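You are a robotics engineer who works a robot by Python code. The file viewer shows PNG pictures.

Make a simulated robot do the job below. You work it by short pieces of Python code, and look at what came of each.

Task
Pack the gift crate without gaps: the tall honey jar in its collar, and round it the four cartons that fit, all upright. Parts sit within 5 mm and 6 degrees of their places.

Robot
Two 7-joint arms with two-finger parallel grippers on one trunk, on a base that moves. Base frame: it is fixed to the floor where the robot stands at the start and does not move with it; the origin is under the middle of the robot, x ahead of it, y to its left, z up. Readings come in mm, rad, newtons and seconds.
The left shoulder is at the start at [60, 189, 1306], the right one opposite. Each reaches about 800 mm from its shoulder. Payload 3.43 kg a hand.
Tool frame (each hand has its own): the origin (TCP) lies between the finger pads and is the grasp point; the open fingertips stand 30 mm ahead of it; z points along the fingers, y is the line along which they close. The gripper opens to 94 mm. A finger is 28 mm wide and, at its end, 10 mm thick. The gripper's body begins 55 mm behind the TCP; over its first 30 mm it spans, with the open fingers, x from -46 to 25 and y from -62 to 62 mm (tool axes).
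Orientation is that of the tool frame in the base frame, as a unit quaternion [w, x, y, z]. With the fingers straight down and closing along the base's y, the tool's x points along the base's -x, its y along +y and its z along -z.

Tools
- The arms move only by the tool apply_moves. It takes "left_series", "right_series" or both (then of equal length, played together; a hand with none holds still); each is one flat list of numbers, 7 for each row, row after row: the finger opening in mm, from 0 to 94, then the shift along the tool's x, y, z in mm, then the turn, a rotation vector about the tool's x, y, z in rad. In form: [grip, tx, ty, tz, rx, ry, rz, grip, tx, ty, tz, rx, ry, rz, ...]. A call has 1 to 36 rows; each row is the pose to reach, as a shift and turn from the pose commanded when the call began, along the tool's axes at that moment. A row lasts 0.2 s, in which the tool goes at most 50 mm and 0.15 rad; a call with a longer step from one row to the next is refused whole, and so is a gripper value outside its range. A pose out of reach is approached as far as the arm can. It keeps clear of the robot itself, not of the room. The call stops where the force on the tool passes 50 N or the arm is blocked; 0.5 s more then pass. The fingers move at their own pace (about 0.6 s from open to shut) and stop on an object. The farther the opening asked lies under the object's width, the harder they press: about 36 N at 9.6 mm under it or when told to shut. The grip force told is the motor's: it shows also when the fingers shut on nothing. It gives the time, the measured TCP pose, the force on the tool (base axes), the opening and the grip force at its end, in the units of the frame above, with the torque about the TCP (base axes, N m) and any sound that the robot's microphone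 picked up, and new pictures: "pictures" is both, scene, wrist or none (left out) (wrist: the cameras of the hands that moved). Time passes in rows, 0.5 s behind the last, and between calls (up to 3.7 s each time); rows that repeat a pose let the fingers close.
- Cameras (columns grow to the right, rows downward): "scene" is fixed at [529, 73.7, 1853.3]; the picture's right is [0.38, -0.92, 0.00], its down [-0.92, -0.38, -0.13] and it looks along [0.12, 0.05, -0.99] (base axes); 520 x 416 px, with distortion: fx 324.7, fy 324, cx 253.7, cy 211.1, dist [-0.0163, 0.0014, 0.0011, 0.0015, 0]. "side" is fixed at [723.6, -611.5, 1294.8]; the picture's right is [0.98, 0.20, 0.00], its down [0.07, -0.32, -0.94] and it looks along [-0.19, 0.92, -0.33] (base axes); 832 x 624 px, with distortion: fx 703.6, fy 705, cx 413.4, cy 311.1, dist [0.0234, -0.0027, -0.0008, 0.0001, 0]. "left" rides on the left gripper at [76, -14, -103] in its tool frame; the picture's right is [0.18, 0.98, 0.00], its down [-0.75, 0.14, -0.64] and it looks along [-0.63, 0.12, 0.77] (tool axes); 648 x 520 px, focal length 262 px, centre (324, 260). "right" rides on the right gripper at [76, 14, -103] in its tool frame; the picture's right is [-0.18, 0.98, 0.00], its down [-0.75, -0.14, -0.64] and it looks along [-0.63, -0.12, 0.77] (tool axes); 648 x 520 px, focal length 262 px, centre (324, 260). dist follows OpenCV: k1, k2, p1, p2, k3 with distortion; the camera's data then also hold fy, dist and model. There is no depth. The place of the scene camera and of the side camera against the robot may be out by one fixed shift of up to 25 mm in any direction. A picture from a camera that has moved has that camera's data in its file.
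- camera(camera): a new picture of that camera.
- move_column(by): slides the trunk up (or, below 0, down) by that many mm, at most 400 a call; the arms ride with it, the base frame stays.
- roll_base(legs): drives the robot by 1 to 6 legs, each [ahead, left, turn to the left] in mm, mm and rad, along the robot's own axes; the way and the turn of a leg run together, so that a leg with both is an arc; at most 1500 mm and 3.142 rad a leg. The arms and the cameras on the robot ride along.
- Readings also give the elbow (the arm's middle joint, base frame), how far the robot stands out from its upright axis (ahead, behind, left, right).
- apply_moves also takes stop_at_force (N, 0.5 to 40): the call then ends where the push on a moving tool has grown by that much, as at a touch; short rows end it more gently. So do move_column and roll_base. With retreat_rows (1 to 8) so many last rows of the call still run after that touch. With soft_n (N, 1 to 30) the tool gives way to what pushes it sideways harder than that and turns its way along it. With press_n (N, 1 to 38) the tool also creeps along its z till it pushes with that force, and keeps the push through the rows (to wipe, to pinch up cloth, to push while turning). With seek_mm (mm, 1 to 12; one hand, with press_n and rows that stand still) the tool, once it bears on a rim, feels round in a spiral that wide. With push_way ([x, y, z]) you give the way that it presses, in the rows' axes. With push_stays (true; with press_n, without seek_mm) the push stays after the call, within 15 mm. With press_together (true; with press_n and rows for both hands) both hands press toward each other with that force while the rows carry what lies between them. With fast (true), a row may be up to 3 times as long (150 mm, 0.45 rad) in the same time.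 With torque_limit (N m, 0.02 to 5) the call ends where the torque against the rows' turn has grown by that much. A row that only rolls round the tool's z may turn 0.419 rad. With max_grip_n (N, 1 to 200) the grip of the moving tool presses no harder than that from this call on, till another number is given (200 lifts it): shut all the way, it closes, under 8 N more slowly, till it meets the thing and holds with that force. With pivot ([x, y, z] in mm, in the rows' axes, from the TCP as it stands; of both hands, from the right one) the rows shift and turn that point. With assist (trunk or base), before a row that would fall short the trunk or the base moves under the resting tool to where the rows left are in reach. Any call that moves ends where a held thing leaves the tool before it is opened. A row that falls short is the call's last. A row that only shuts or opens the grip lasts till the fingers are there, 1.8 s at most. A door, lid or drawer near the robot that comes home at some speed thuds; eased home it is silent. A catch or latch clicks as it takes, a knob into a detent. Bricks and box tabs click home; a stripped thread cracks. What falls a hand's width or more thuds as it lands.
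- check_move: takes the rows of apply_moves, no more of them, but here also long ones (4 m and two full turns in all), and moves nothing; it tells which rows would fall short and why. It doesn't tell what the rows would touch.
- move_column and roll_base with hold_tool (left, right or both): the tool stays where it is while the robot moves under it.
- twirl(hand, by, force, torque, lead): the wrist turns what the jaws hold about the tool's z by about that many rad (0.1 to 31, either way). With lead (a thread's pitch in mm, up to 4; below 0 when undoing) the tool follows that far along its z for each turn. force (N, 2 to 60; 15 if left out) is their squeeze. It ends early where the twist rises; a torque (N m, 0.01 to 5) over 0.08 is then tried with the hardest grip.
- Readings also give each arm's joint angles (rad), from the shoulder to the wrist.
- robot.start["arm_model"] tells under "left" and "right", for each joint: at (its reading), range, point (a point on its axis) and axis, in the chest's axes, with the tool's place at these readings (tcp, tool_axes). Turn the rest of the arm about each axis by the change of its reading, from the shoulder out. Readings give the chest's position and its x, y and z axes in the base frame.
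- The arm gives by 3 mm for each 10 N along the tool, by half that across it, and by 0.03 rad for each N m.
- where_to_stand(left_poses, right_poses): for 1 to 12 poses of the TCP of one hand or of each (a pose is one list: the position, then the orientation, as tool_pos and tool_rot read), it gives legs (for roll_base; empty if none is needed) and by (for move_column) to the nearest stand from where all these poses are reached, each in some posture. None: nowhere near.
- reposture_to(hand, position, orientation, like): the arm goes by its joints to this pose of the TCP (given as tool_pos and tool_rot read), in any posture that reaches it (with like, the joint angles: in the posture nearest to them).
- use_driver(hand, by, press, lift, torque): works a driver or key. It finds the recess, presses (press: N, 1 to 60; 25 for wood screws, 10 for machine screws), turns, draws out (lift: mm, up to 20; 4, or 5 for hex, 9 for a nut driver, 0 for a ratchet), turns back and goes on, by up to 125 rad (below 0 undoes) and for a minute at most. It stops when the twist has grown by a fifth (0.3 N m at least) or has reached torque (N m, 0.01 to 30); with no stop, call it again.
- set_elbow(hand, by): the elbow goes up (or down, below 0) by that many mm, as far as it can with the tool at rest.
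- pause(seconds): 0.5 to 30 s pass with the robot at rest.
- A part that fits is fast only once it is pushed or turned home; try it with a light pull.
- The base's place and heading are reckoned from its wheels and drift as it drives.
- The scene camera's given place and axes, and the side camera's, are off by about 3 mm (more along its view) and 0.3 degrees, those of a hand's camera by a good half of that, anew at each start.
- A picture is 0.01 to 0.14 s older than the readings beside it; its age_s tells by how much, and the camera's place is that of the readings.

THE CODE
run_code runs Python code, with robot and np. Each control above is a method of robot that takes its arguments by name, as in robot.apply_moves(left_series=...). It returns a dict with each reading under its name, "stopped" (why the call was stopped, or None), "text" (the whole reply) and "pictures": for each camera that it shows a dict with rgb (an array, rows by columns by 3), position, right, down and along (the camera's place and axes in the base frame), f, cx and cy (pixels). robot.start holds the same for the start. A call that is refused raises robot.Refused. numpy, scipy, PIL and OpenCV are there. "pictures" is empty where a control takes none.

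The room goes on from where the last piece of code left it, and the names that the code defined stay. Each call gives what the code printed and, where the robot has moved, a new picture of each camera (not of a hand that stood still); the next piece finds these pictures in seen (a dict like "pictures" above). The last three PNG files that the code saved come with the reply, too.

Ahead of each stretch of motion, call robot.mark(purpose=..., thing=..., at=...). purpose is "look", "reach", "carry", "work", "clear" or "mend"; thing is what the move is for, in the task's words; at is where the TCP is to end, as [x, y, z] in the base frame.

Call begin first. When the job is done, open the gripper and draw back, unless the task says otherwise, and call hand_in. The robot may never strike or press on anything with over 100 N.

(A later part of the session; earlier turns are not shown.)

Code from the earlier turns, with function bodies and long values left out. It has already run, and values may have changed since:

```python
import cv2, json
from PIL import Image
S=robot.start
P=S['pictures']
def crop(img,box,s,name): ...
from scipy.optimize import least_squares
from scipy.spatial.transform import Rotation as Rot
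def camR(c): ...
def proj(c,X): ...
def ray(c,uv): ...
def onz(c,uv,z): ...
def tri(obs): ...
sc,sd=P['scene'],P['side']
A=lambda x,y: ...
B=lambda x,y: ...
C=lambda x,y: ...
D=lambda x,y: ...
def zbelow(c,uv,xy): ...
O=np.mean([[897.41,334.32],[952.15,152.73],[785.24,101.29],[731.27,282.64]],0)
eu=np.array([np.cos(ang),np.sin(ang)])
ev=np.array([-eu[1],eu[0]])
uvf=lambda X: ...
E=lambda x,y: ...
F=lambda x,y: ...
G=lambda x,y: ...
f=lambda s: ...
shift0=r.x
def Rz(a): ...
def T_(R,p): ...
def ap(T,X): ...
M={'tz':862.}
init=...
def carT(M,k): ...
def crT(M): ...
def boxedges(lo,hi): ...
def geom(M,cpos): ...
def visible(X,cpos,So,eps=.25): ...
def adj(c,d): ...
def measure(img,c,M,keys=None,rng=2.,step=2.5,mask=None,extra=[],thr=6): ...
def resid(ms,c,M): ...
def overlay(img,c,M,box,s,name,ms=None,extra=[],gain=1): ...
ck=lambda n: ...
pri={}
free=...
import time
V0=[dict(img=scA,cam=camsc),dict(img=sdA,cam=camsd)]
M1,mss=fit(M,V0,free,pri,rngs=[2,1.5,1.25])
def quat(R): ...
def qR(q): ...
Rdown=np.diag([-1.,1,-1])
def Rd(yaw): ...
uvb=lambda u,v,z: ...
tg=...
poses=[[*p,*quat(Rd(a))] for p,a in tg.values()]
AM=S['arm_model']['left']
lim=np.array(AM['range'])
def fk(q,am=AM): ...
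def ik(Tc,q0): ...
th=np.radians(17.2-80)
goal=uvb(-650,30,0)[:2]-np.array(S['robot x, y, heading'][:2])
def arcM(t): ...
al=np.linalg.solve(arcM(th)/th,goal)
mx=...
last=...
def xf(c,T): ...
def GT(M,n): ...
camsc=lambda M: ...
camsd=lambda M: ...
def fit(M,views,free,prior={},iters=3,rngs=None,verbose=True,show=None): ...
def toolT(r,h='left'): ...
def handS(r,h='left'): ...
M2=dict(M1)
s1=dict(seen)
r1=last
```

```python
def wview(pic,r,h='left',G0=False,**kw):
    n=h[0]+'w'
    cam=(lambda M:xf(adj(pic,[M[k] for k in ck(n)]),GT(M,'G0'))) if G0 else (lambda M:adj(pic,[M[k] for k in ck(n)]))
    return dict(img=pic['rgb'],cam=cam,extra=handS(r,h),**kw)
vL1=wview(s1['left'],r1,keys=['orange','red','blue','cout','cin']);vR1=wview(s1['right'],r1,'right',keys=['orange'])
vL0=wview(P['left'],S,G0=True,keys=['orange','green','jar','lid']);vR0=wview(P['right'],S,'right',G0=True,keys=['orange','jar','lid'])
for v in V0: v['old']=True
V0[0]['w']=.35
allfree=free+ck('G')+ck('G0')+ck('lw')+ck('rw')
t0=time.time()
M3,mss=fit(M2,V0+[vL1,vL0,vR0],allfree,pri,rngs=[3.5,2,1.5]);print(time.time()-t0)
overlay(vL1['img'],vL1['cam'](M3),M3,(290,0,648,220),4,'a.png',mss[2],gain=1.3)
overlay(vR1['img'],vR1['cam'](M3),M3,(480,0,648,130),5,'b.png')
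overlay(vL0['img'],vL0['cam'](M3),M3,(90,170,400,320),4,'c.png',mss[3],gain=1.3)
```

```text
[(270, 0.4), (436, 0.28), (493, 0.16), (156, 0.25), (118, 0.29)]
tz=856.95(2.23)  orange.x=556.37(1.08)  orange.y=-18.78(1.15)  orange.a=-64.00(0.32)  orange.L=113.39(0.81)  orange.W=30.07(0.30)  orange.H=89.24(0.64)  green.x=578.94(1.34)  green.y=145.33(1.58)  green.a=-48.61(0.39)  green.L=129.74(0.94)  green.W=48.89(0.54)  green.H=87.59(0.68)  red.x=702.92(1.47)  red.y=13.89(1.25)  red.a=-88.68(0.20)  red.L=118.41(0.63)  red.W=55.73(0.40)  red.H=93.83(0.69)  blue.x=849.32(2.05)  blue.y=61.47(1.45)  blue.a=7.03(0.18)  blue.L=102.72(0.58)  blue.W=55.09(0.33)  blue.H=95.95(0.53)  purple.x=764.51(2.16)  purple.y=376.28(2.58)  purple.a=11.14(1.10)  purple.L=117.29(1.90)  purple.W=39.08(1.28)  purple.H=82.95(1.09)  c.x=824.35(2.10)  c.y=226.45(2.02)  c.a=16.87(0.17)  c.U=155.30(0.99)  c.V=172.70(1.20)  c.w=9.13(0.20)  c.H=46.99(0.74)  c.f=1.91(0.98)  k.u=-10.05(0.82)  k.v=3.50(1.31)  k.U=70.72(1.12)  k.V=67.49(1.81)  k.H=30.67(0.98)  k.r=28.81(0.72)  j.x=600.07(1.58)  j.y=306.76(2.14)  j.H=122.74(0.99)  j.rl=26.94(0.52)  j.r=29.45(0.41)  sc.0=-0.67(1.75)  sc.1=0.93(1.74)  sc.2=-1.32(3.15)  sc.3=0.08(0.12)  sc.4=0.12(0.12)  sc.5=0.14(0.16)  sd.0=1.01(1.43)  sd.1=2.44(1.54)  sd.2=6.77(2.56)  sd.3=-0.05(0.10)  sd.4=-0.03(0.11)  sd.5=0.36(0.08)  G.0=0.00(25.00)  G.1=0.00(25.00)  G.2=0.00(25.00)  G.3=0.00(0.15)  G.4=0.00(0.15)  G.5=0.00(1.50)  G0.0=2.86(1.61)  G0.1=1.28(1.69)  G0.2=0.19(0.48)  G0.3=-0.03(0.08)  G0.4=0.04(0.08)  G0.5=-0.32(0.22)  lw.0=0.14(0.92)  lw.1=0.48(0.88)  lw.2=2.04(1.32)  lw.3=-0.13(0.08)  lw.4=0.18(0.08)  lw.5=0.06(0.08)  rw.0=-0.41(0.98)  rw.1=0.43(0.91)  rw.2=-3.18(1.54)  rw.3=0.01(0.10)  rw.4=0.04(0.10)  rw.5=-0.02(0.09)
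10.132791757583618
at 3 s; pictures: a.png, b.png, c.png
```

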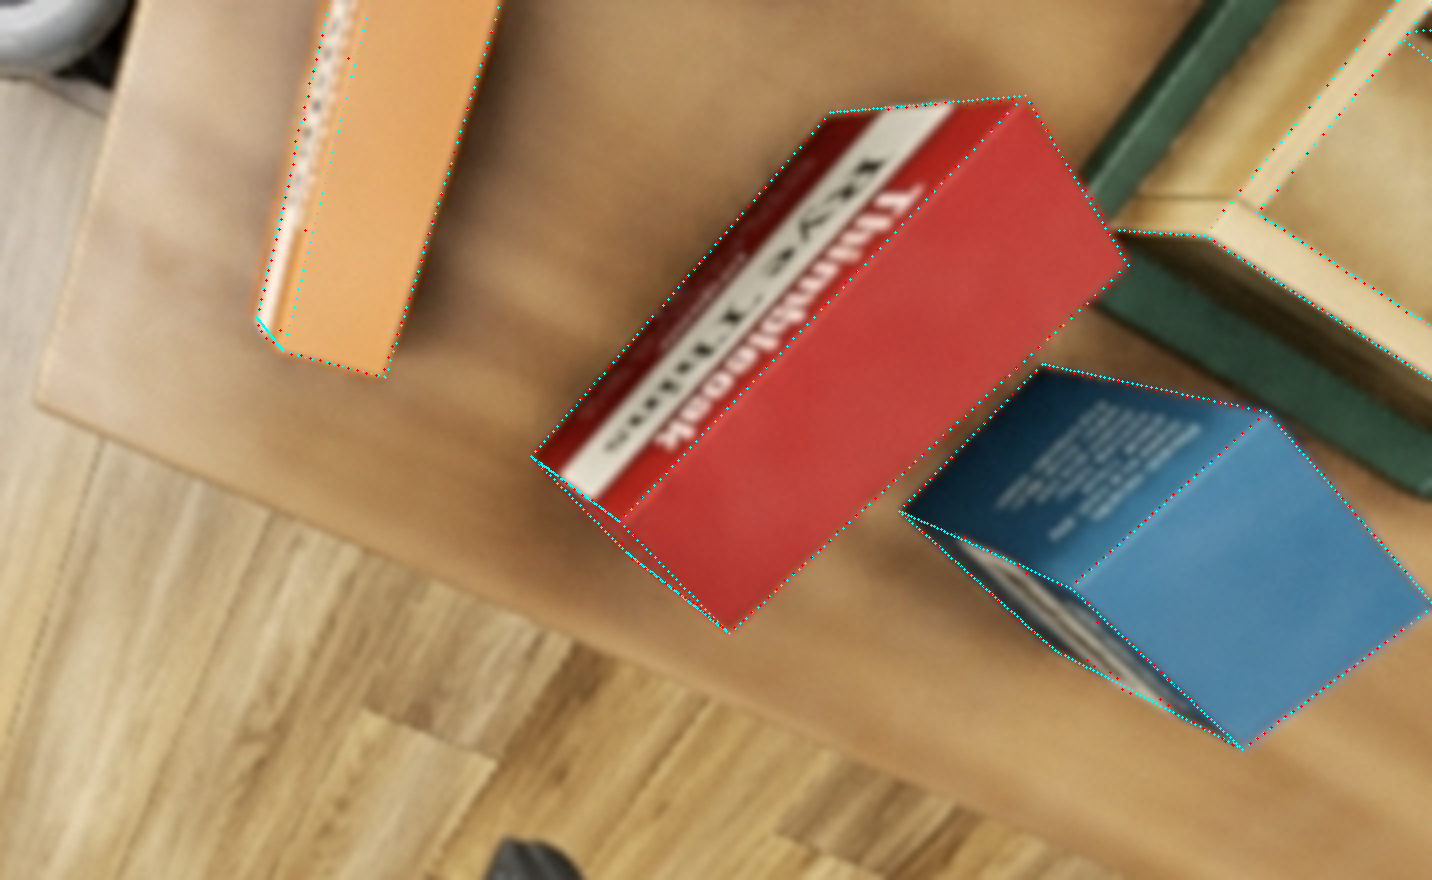

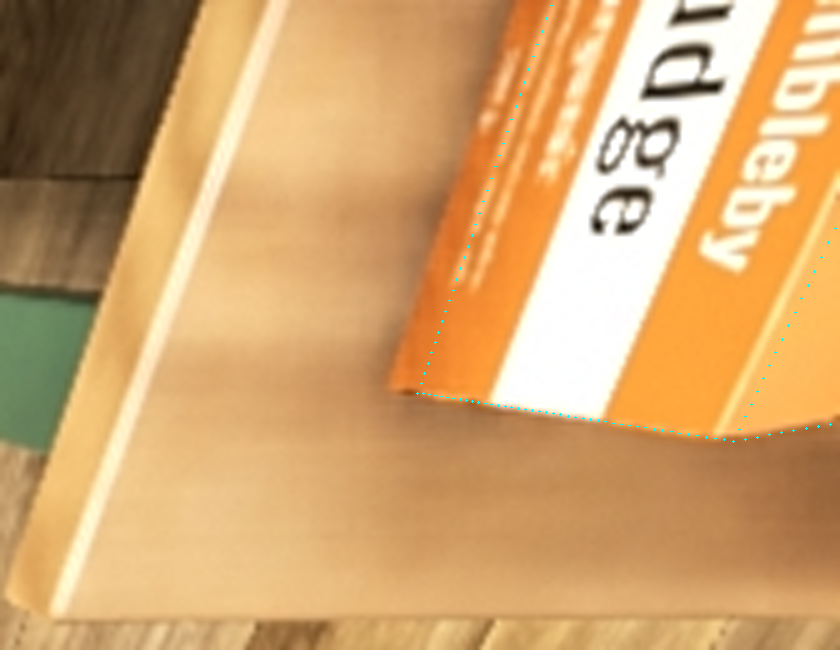

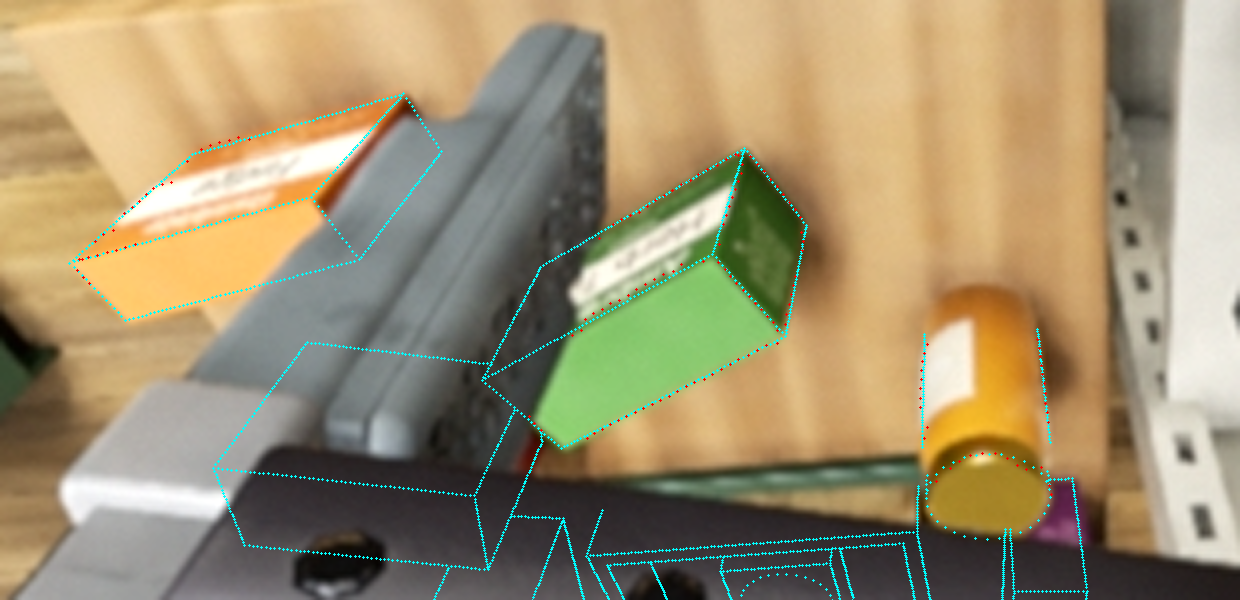

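```python
_measure=measure
def measure(img,c,M,keys=None,rng=2.,**kw):
    ms=_measure(np.asarray(img,np.float32),c,M,keys,rng,**kw);Ed,_=geom(M,c['position']);bad=set()
    for k in init:
        if keys and k not in keys: continue
        cl=ap(np.linalg.inv(carT(M,k)),c['position'])
        for i,s in((0,-1),(6,1)):
            if s*cl[1]>M[k+'.W']/2:
                a,b=proj(c,Ed[k][i]);p=proj(c,Ed[k][i+2].mean(0))[0];t=(b-a)/np.linalg.norm(b-a)
                if abs(t[0]*(p-a)[1]-t[1]*(p-a)[0])<11: bad|={(k,i),(k,i+2)}
    return [m for m in ms if (m[0],m[1]) not in bad]
V0[0]['cam']=camsc;V0[1]['cam']=camsd
M2b,_=fit(M2,V0,free,pri,rngs=[2,1.5],verbose=False)
M3,mss=fit(M2b,V0+[vL1,vL0,vR0],allfree,pri,rngs=[3.5,2,1.5])
overlay(vL1['img'],vL1['cam'](M3),M3,(290,0,648,220),4,'a.png',mss[2],gain=1.3)
overlay(vR1['img'],vR1['cam'](M3),M3,(480,0,648,130),5,'b.png')
def fingers(r,h='left'):
    o=r[h+'_opening']/2;return ap(toolT(r,h),[[x,s*(o+t),30] for s in(1,-1) for t in(0,10) for x in(-14,14)])
def dots(img,pts,box,s,name):
    x0,y0,x1,y1=box;im=cv2.resize(img[y0:y1,x0:x1],None,fx=s,fy=s,interpolation=cv2.INTER_CUBIC)
    for p in pts:
        q=(p-[x0,y0]+.5)*s-.5;cv2.circle(im,(int(round(q[0])),int(round(q[1]))),2,(255,0,0),-1)
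    Image.fromarray(im).save(name)
dots(s1['side']['rgb'],proj(camsd(M3),fingers(r1)),(240,100,450,270),6,'c.png')
```

```text
[(476, 0.17), (1396, 0.17), (480, 0.19), (168, 0.19), (115, 0.16)]
tz=850.94(2.51)  orange.x=555.57(1.24)  orange.y=-18.56(1.23)  orange.a=-64.00(0.16)  orange.L=111.73(0.73)  orange.W=31.45(0.21)  orange.H=94.39(0.53)  green.x=576.40(1.38)  green.y=146.37(1.56)  green.a=-47.72(0.19)  green.L=127.66(0.72)  green.W=47.48(0.32)  green.H=92.29(0.51)  red.x=703.98(1.69)  red.y=16.27(1.32)  red.a=-88.37(0.15)  red.L=119.71(0.60)  red.W=55.39(0.30)  red.H=96.46(0.51)  blue.x=852.10(2.30)  blue.y=64.59(1.52)  blue.a=7.23(0.16)  blue.L=102.97(0.53)  blue.W=55.82(0.31)  blue.H=98.23(0.51)  purple.x=763.90(2.13)  purple.y=383.08(2.75)  purple.a=10.98(0.47)  purple.L=118.82(0.72)  purple.W=41.77(0.80)  purple.H=88.35(0.64)  c.x=824.43(2.24)  c.y=228.38(2.02)  c.a=16.97(0.15)  c.U=155.26(0.81)  c.V=171.66(0.95)  c.w=9.19(0.15)  c.H=51.49(0.37)  c.f=7.57(0.42)  k.u=-8.30(0.46)  k.v=7.22(0.83)  k.U=71.56(0.74)  k.V=72.21(0.89)  k.H=31.16(0.53)  k.r=30.94(0.34)  j.x=599.81(1.58)  j.y=308.76(2.13)  j.H=125.15(0.76)  j.rl=26.83(0.31)  j.r=29.92(0.24)  sc.0=0.15(1.92)  sc.1=-0.16(1.79)  sc.2=0.28(3.04)  sc.3=0.05(0.14)  sc.4=0.08(0.17)  sc.5=0.08(0.14)  sd.0=-0.29(1.78)  sd.1=-0.05(1.92)  sd.2=0.72(3.05)  sd.3=0.07(0.12)  sd.4=-0.07(0.13)  sd.5=0.06(0.12)  G.0=-17.03(2.74)  G.1=8.38(3.05)  G.2=-9.08(2.78)  G.3=-0.00(0.12)  G.4=-0.00(0.12)  G.5=0.20(0.18)  G0.0=0.29(1.63)  G0.1=2.92(1.58)  G0.2=0.01(0.47)  G0.3=0.01(0.07)  G0.4=0.06(0.08)  G0.5=0.18(0.15)  lw.0=0.31(0.98)  lw.1=-0.27(0.92)  lw.2=1.52(1.61)  lw.3=-0.20(0.07)  lw.4=0.13(0.08)  lw.5=0.12(0.08)  rw.0=-0.26(0.98)  rw.1=0.41(0.91)  rw.2=-1.14(1.63)  rw.3=0.00(0.09)  rw.4=0.04(0.10)  rw.5=0.01(0.09)
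at 3 s; pictures: a.png, b.png, c.png
```

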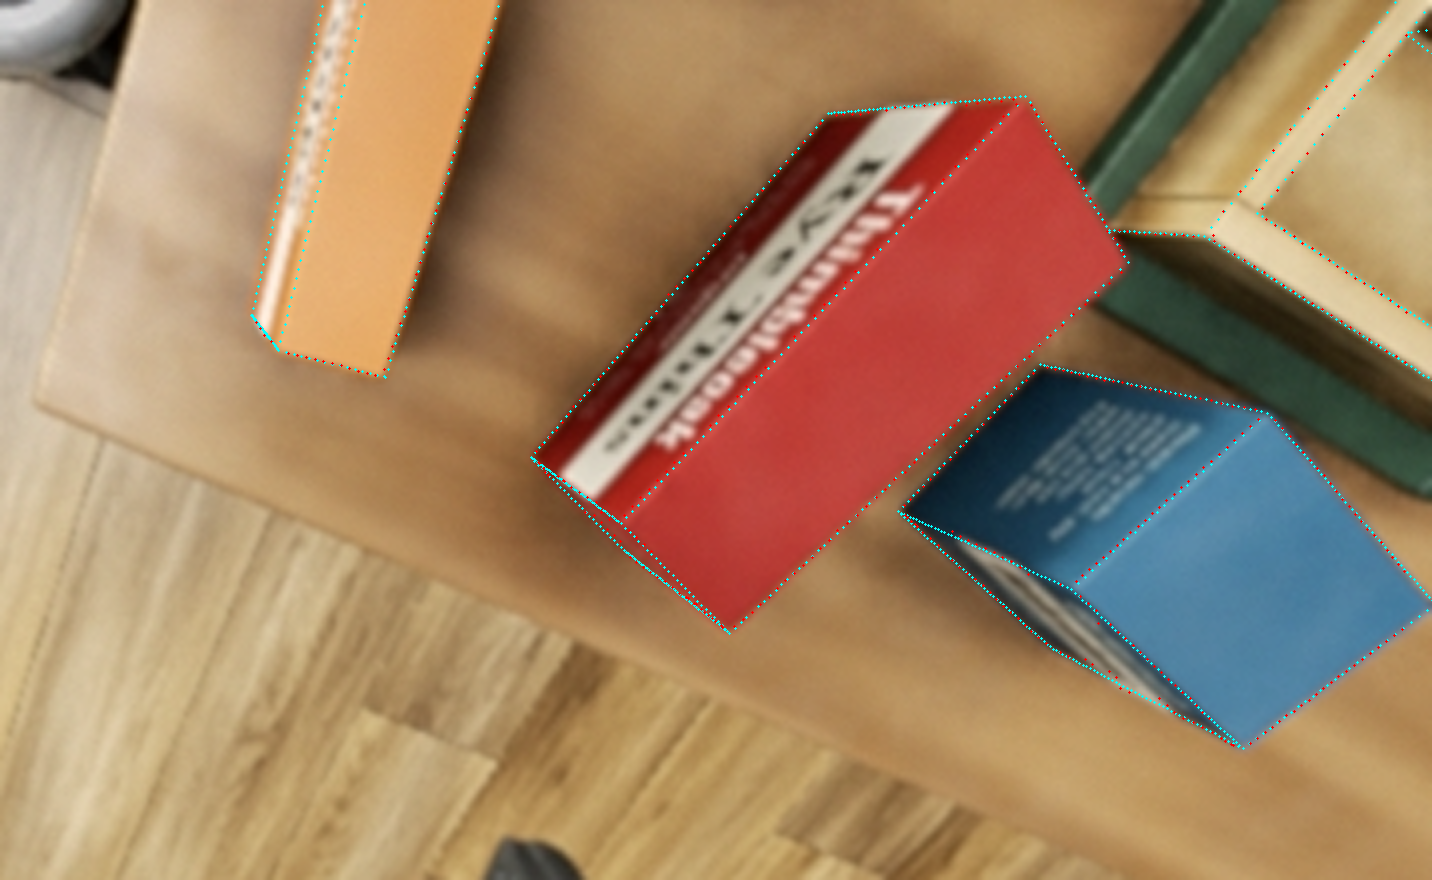

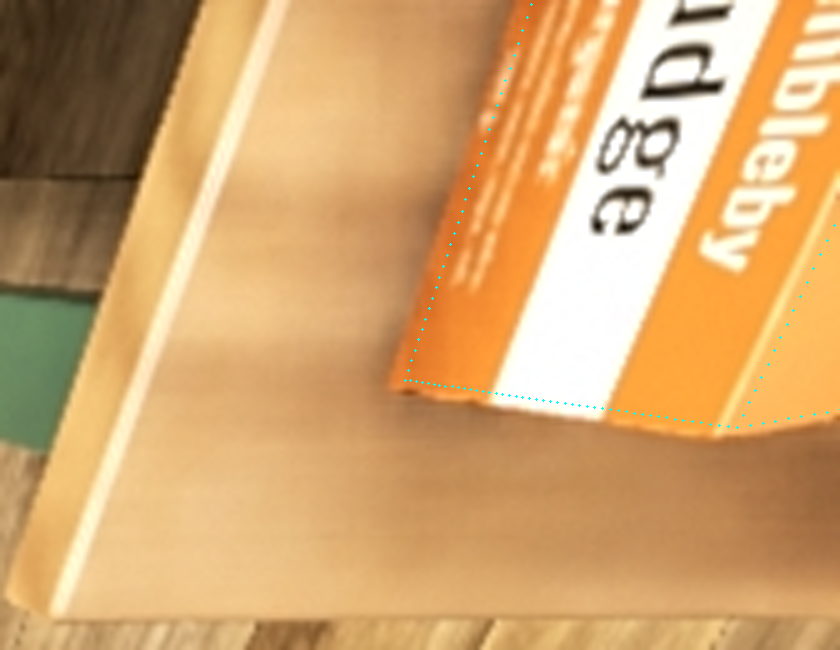

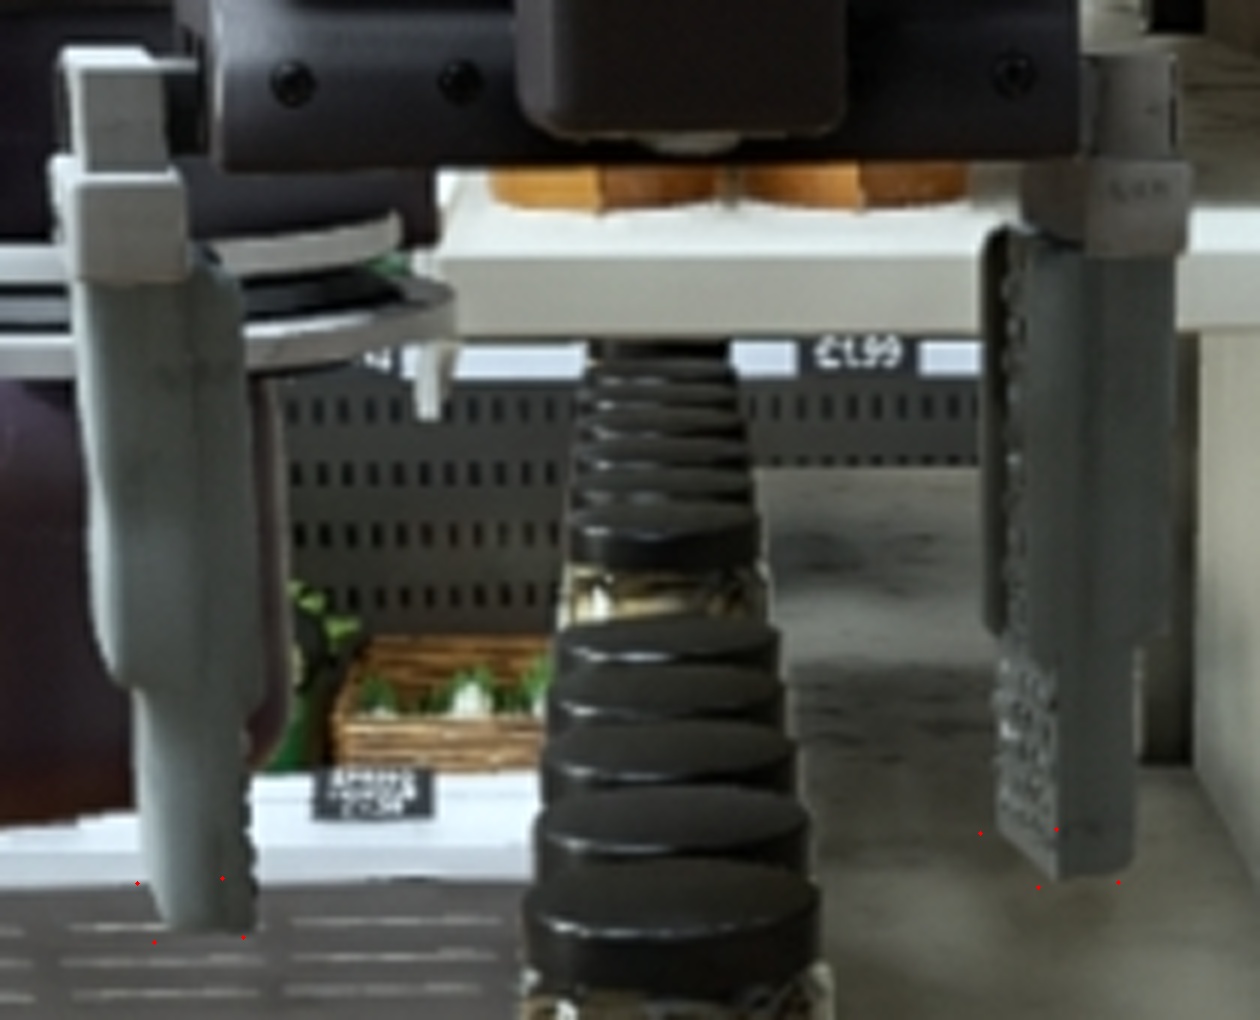

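```python
from scipy.spatial.transform import Slerp
from scipy.ndimage import gaussian_filter1d
def plan(wps,vmax=40,wmax=.12,blend=12,minrows=2):
    """wps: list of (pos,R,grip); a rounded, eased path from the present pose"""
    T0=toolT(last);ps=[T0[:3,3]]+[np.array(w[0],float) for w in wps];Rs=[T0[:3,:3]]+[w[1] for w in wps];gs=[gcmd]+[w[2] for w in wps]
    d=[max(np.linalg.norm(ps[i+1]-ps[i]),Rot.from_matrix(Rs[i].T@Rs[i+1]).magnitude()*vmax/wmax,1e-3) for i in range(len(wps))]
    s=np.r_[0,np.cumsum(d)];N=max(int(s[-1]),8);ss=np.linspace(0,s[-1],N+1)
    X=np.stack([np.interp(ss,s,np.array(ps)[:,i]) for i in range(3)],1)
    Rv=(Rot.from_matrix(T0[:3,:3].T)*Slerp(s,Rot.from_matrix(Rs))(ss)).as_rotvec()
    Y=np.c_[(X-ps[0])@T0[:3,:3],Rv]
    if len(wps)>1 and blend:
        Z=np.r_[2*Y[0]-Y[:0:-1],Y,2*Y[-1]-Y[-2::-1]];Y=gaussian_filter1d(Z,blend,axis=0,mode='nearest')[N:2*N+1]
    n=minrows
    while True:
        w=np.minimum(1,np.minimum(np.arange(1,n+1),np.arange(n,0,-1))/2.5)
        if s[-1]*w.max()/w.sum()<=vmax: break
        n+=1
    t=np.cumsum(w)/w.sum()*s[-1]
    return np.c_[np.interp(t,s,gs),np.stack([np.interp(t,ss,Y[:,i]) for i in range(6)],1)]
def brief(r):
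    R=qR(r['left_tool_rot'])@Rdown
    print('t',r['time'],'stop',r['stopped'],'pos',r['left_tool_pos'],'ypr',Rot.from_matrix(R).as_euler('ZYX',degrees=True),'F',r['left_wrist_force'],'M',r['left_moment'],'open',r['left_opening'],r['left_finger_force'],'\n q',r['left_joint angles'],'chest',r['chest position'],[l for l in r['text'].split('\n') if 'sound' in l or 'heard' in l or 'mean' in l])
def run(rows,**kw):
    global last,gcmd
    last=robot.apply_moves(left_series=[float(x) for x in np.ravel(rows)],**kw);gcmd=float(np.array(rows)[-1][0]);brief(last);return last
def chk(rows): t=robot.check_move(left_series=[float(x) for x in np.ravel(rows)])['text'];print(len(rows),t);return t
gcmd=94.
M3,mss=fit(M3,V0+[vL1,vL0,vR0,dict(vR1,w=.25)],allfree,pri,rngs=[4,2,1.5],show=['tz','orange','G','lw','c'])
pre=np.array([M3['orange.x'],M3['orange.y'],M3['tz']+94+50])
rows=plan([(pre+[0,0,50],Rd(-64),66),(pre,Rd(-64),66)]);chk(rows);print(rows)
```

```text
[(476, 0.17), (1395, 0.17), (477, 0.19), (170, 0.22), (111, 0.22), (47, 0.4)]
tz=850.06(2.44)  orange.x=555.79(1.22)  orange.y=-19.11(1.20)  orange.a=-63.99(0.15)  orange.L=112.14(0.69)  orange.W=31.50(0.21)  orange.H=94.28(0.53)  c.x=824.68(2.24)  c.y=228.09(1.95)  c.a=17.00(0.14)  c.U=155.40(0.80)  c.V=171.96(0.93)  c.w=9.19(0.15)  c.H=51.62(0.36)  c.f=7.68(0.42)  G.0=-16.86(2.73)  G.1=7.62(3.04)  G.2=-9.76(2.77)  G.3=0.02(0.12)  G.4=-0.00(0.12)  G.5=0.24(0.18)  lw.0=0.04(0.97)  lw.1=-0.18(0.90)  lw.2=2.61(1.57)  lw.3=-0.22(0.07)  lw.4=0.10(0.08)  lw.5=0.12(0.08)
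8 every row is in reach
[[ 91.77   7.85   3.8   11.75  -0.    -0.     0.  ]
 [ 87.32  23.55  11.39  35.24  -0.    -0.     0.  ]
 [ 81.76  43.17  20.88  64.6   -0.    -0.     0.01]
 [ 76.2   62.79  30.37  93.96  -0.    -0.     0.01]
 [ 70.63  82.41  39.86 123.33  -0.    -0.     0.02]
 [ 66.    97.48  47.18 154.35  -0.    -0.     0.02]
 [ 66.    98.64  47.84 183.15  -0.    -0.     0.02]
 [ 66.    98.59  47.87 197.78  -0.    -0.     0.02]]
at 3 s; pictures: scene, side
```

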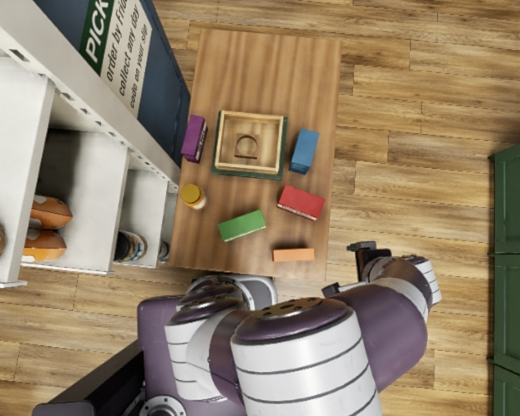

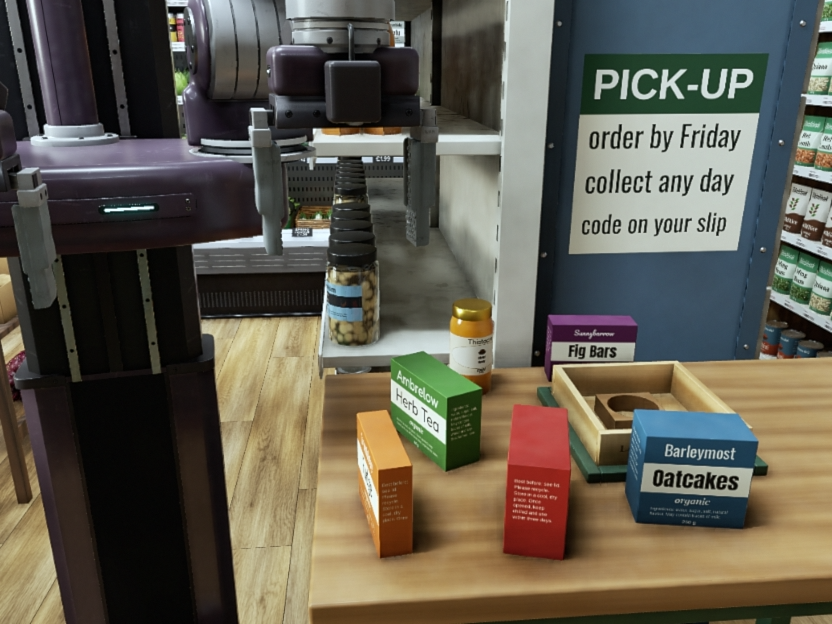

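```python
robot.mark(purpose='reach',thing='orange carton',at=[float(pre[0]),float(pre[1]),932.])
r2=run(rows)
```

```text
t 5.7 stop None pos [554.1, -18.3, 992.8] ypr [-63.5   -0.06  -0.1 ] F [0.1, 0.8, -1.1] M [-0.03, 0.02, 0.0] open 66.2 0.1 
 q [0.485, 0.452, 0.745, 2.171, 0.002, -0.229, -0.501] chest [191.6, 63.9, 1303.8] []
at 6 s; pictures: scene, left, side
```

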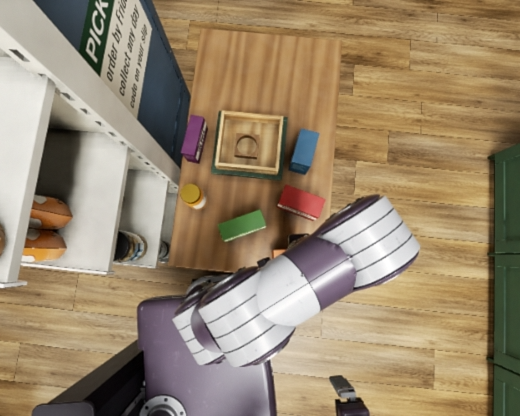

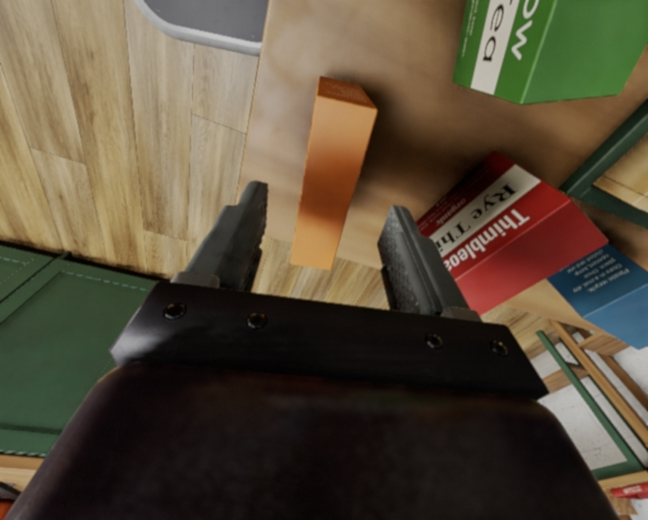

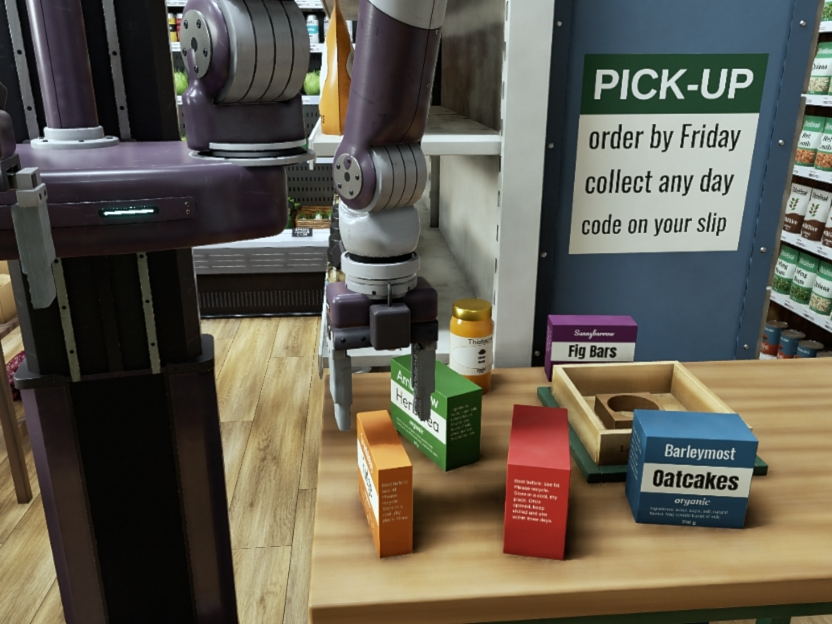

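```python
s2=dict(seen)
nview=0
def wview2(M,pic,r,**kw):
    global nview;nview+=1;n=f'n{nview}'
    for k,s in zip(ck(n),[.6,.6,.6,.12,.12,.12]): M[k]=0.;pri[k]=(0,s)
    return dict(img=pic['rgb'],cam=lambda M:adj(pic,[M[a]+M[b] for a,b in zip(ck('lw'),ck(n))]),extra=handS(r),n=n,pic=pic,r=r,**kw)
def camT(c): return T_(camR(c).T,c['position'])
for pic,r in((P['left'],S),(s1['left'],r1),(s2['left'],r2)):
    T=np.linalg.inv(toolT(r))@camT(pic);print(T[:3,3],Rot.from_matrix(T[:3,:3]).as_euler('ZYX',degrees=True))
vL1=wview2(M3,s1['left'],r1,keys=['orange','red','blue','cout','cin'],old=True)
vL2=wview2(M3,s2['left'],r2,keys=['orange','red','blue','green'])
for v in(vL0,vR0): v['old']=True;v['w']=.3
VV=V0+[vL0,vR0,vL1,vL2]
M4,mss=fit(M3,VV,allfree+ck('n1')+ck('n2'),pri,rngs=[5,2.5,1.5],show=['tz','orange','G','lw','c','n1','n2','red','green'])
overlay(vL2['img'],vL2['cam'](M4),M4,(220,0,648,360),3,'a.png',mss[-1],gain=1.3,extra=vL2['extra'])
dots(s2['side']['rgb'],proj(camsd(M4),fingers(r2)),(315,330,455,450),8,'b.png')
dots(vL2['img'],proj(adj(s2['left'],[M4[k] for k in ck('lw')]),fingers(r2)),(200,150,460,310),5,'c.png')
print(ap(np.linalg.inv(toolT(r2)),ap(carT(M4,'orange'),[0,0,M4['orange.H']])))
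```

```text
[  75.9  -15.  -104.1] [ 79.38  -0.07 -39.93]
[  75.61  -14.09 -103.71] [ 79.27   0.01 -40.03]
[  75.95  -13.99 -103.36] [ 79.5    0.14 -39.94]
[(481, 0.19), (1391, 0.18), (176, 0.22), (120, 0.16), (477, 0.16), (536, 0.28)]
tz=849.98(1.87)  orange.x=555.33(1.21)  orange.y=-18.76(1.28)  orange.a=-64.27(0.15)  orange.L=111.61(0.41)  orange.W=31.54(0.15)  orange.H=94.76(0.43)  green.x=576.50(1.32)  green.y=146.25(1.38)  green.a=-47.84(0.20)  green.L=127.69(0.61)  green.W=47.48(0.25)  green.H=92.54(0.39)  red.x=703.96(1.46)  red.y=16.01(1.35)  red.a=-88.55(0.16)  red.L=119.91(0.42)  red.W=55.50(0.22)  red.H=96.84(0.37)  c.x=825.06(1.84)  c.y=228.31(1.69)  c.a=16.84(0.16)  c.U=155.54(0.60)  c.V=171.74(0.77)  c.w=9.20(0.15)  c.H=51.42(0.33)  c.f=7.41(0.42)  G.0=-17.04(2.70)  G.1=7.59(3.10)  G.2=-8.96(2.80)  G.3=-0.01(0.11)  G.4=-0.01(0.12)  G.5=0.07(0.19)  lw.0=0.34(0.95)  lw.1=-0.44(0.92)  lw.2=0.92(1.68)  lw.3=-0.08(0.07)  lw.4=0.09(0.08)  lw.5=0.06(0.09)  n1.0=0.19(0.49)  n1.1=0.22(0.53)  n1.2=0.16(0.50)  n1.3=-0.11(0.08)  n1.4=0.16(0.08)  n1.5=0.08(0.08)  n2.0=-0.19(0.49)  n2.1=-0.15(0.54)  n2.2=-0.21(0.49)  n2.3=0.10(0.08)  n2.4=0.03(0.08)  n2.5=0.04(0.08)
[-0.91  0.97 48.06]
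at 6 s; pictures: a.png, b.png, c.png
```

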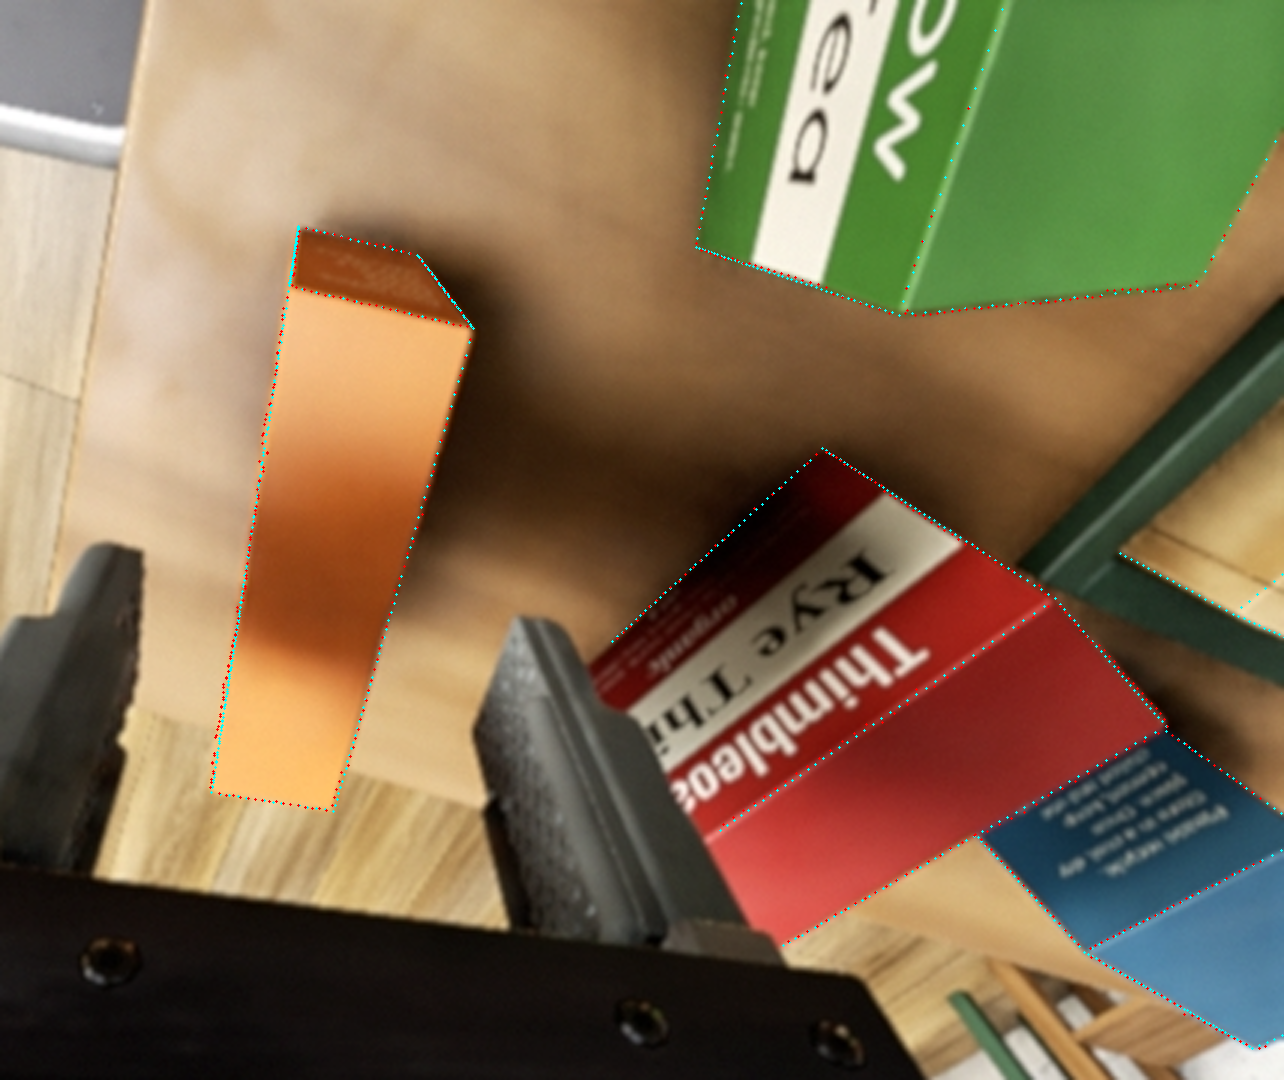

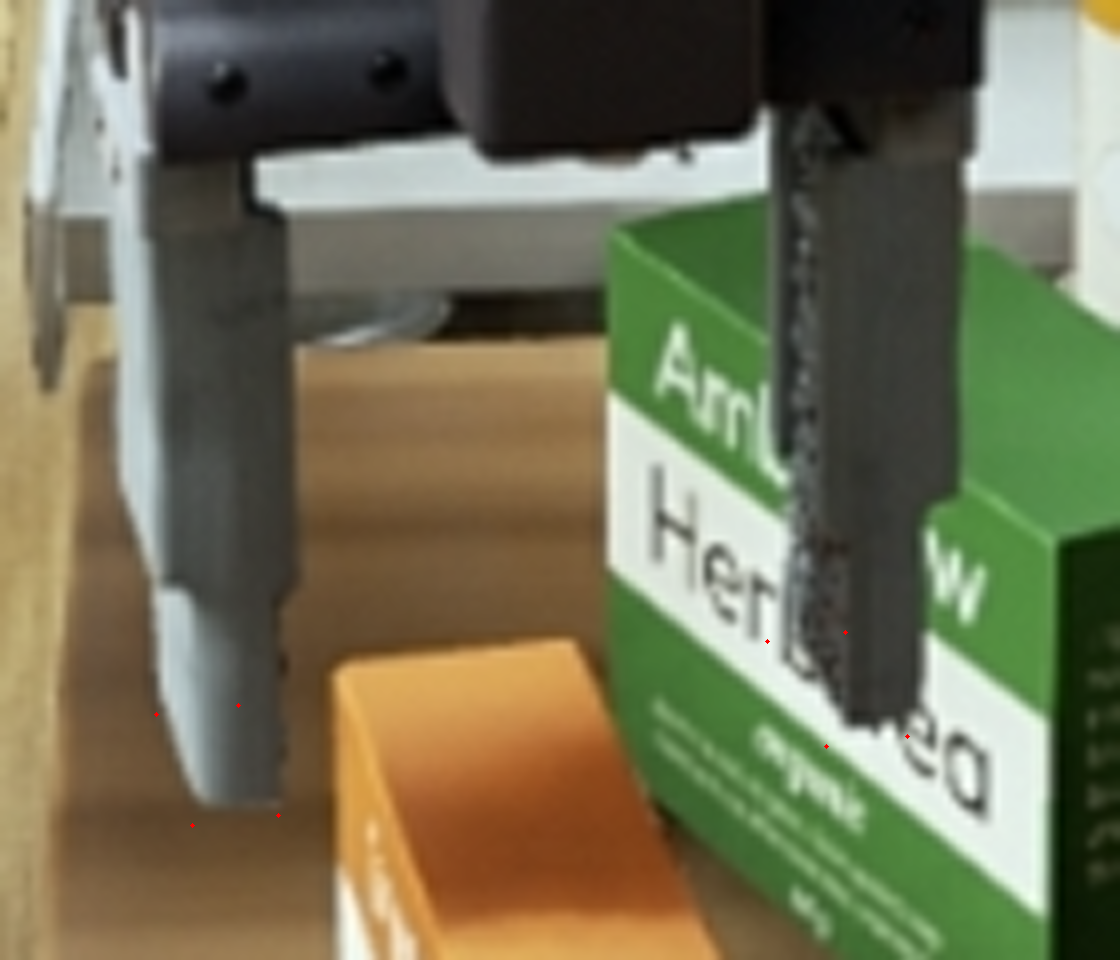

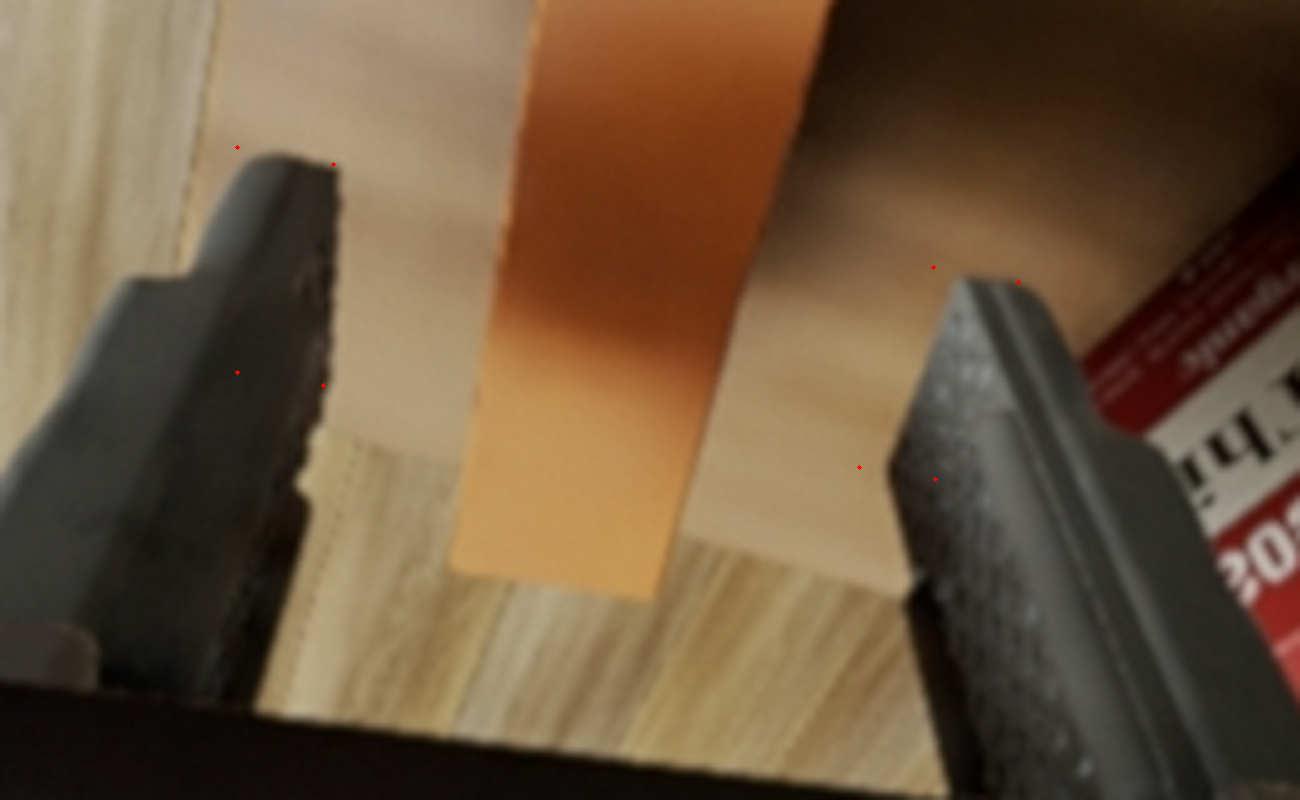

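```python
T=toolT(r2);g=ap(T,[-0.9,-0.3,0]);g[2]=932.5
robot.mark(purpose='reach',thing='orange carton',at=[float(x) for x in g])
rows=plan([(g,Rd(-64.1),58)],vmax=22)
rows=np.r_[rows,[np.r_[0,rows[-1,1:]]]]
print(g)
r3=run(rows,max_grip_n=22)
```

```text
[554.23 -19.24 932.5 ]
t 8.1 stop None pos [553.3, -20.0, 934.5] ypr [-64.52   0.     0.  ] F [-0.4, -0.9, 3.7] M [-0.04, -0.03, 0.05] open 36.5 21.2 
 q [0.48, 0.661, 0.822, 1.986, 0.003, -0.328, -0.515] chest [191.5, 64.1, 1303.8] []
at 8 s; pictures: scene, left, side
```

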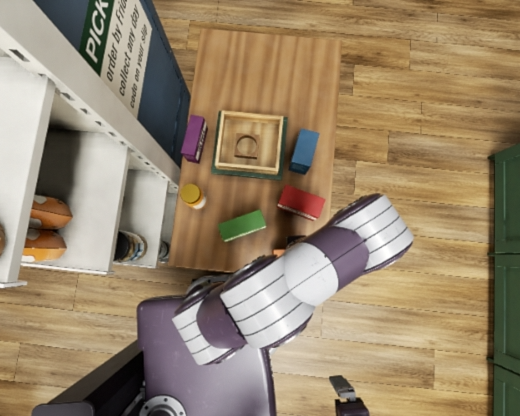

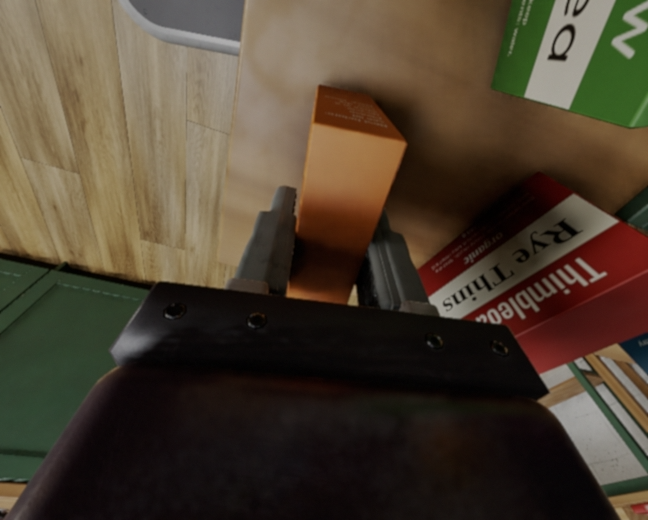

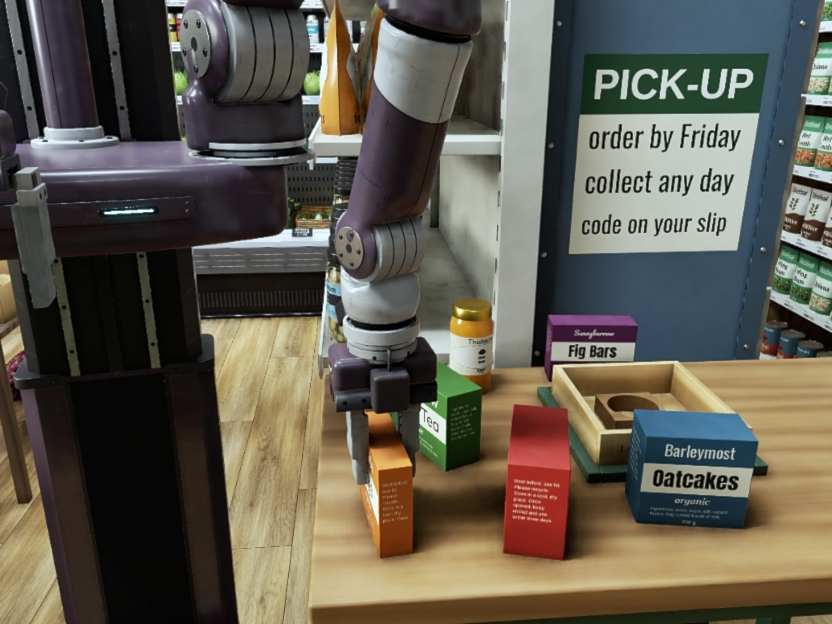

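```python
s3=dict(seen)
crop(np.clip(s3['left']['rgb']*1.8,0,255).astype(np.uint8),(210,70,460,330),4,'a.png')
crop(s3['side']['rgb'],(325,390,445,570),6,'b.png')
vL3=wview2(M4,s3['left'],r3,keys=['orange','red','green'])
vS3=dict(img=s3['side']['rgb'],cam=camsd,keys=['orange'],extra=handS(r3))
pose6=lambda k:[k+'.'+n for n in('x','y','z','a','rx','ry')]
Mt,mss=fit(M4,[vL3,vS3],pose6('orange')+ck(vL3['n']),pri,rngs=[5,2.5,1.5])
def inhand(M,k,v):
    Tt=camT(v['cam'](M))@np.linalg.inv(camT(adj(v['pic'],[M[a] for a in ck('lw')])))@toolT(v['r'])
    T=np.linalg.inv(Tt)@carT(M,k);print('in hand',T[:3,3],Rot.from_matrix(T[:3,:3]@Rdown).as_euler('ZYX',degrees=True),'tool est',Tt[:3,3]);return Tt
inhand(Mt,'orange',vL3)
overlay(vL3['img'],vL3['cam'](Mt),Mt,(220,0,648,360),3,'c.png',mss[0],gain=1.5,extra=vL3['extra'])
```

```text
[(289, 0.27), (139, 0.23)]
orange.x=556.38(0.14)  orange.y=-19.13(0.20)  orange.z=0.42(0.18)  orange.a=-64.67(0.11)  orange.rx=0.23(0.11)  orange.ry=0.04(0.10)  n3.0=0.67(0.28)  n3.1=-0.65(0.27)  n3.2=1.50(0.18)  n3.3=-0.03(0.07)  n3.4=-0.01(0.07)  n3.5=0.21(0.08)
in hand [-0.27  2.6  82.49] [ 0.32  0.03 -0.35] tool est [554.09 -19.94 932.9 ]
at 8 s; pictures: a.png, b.png, c.png
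```

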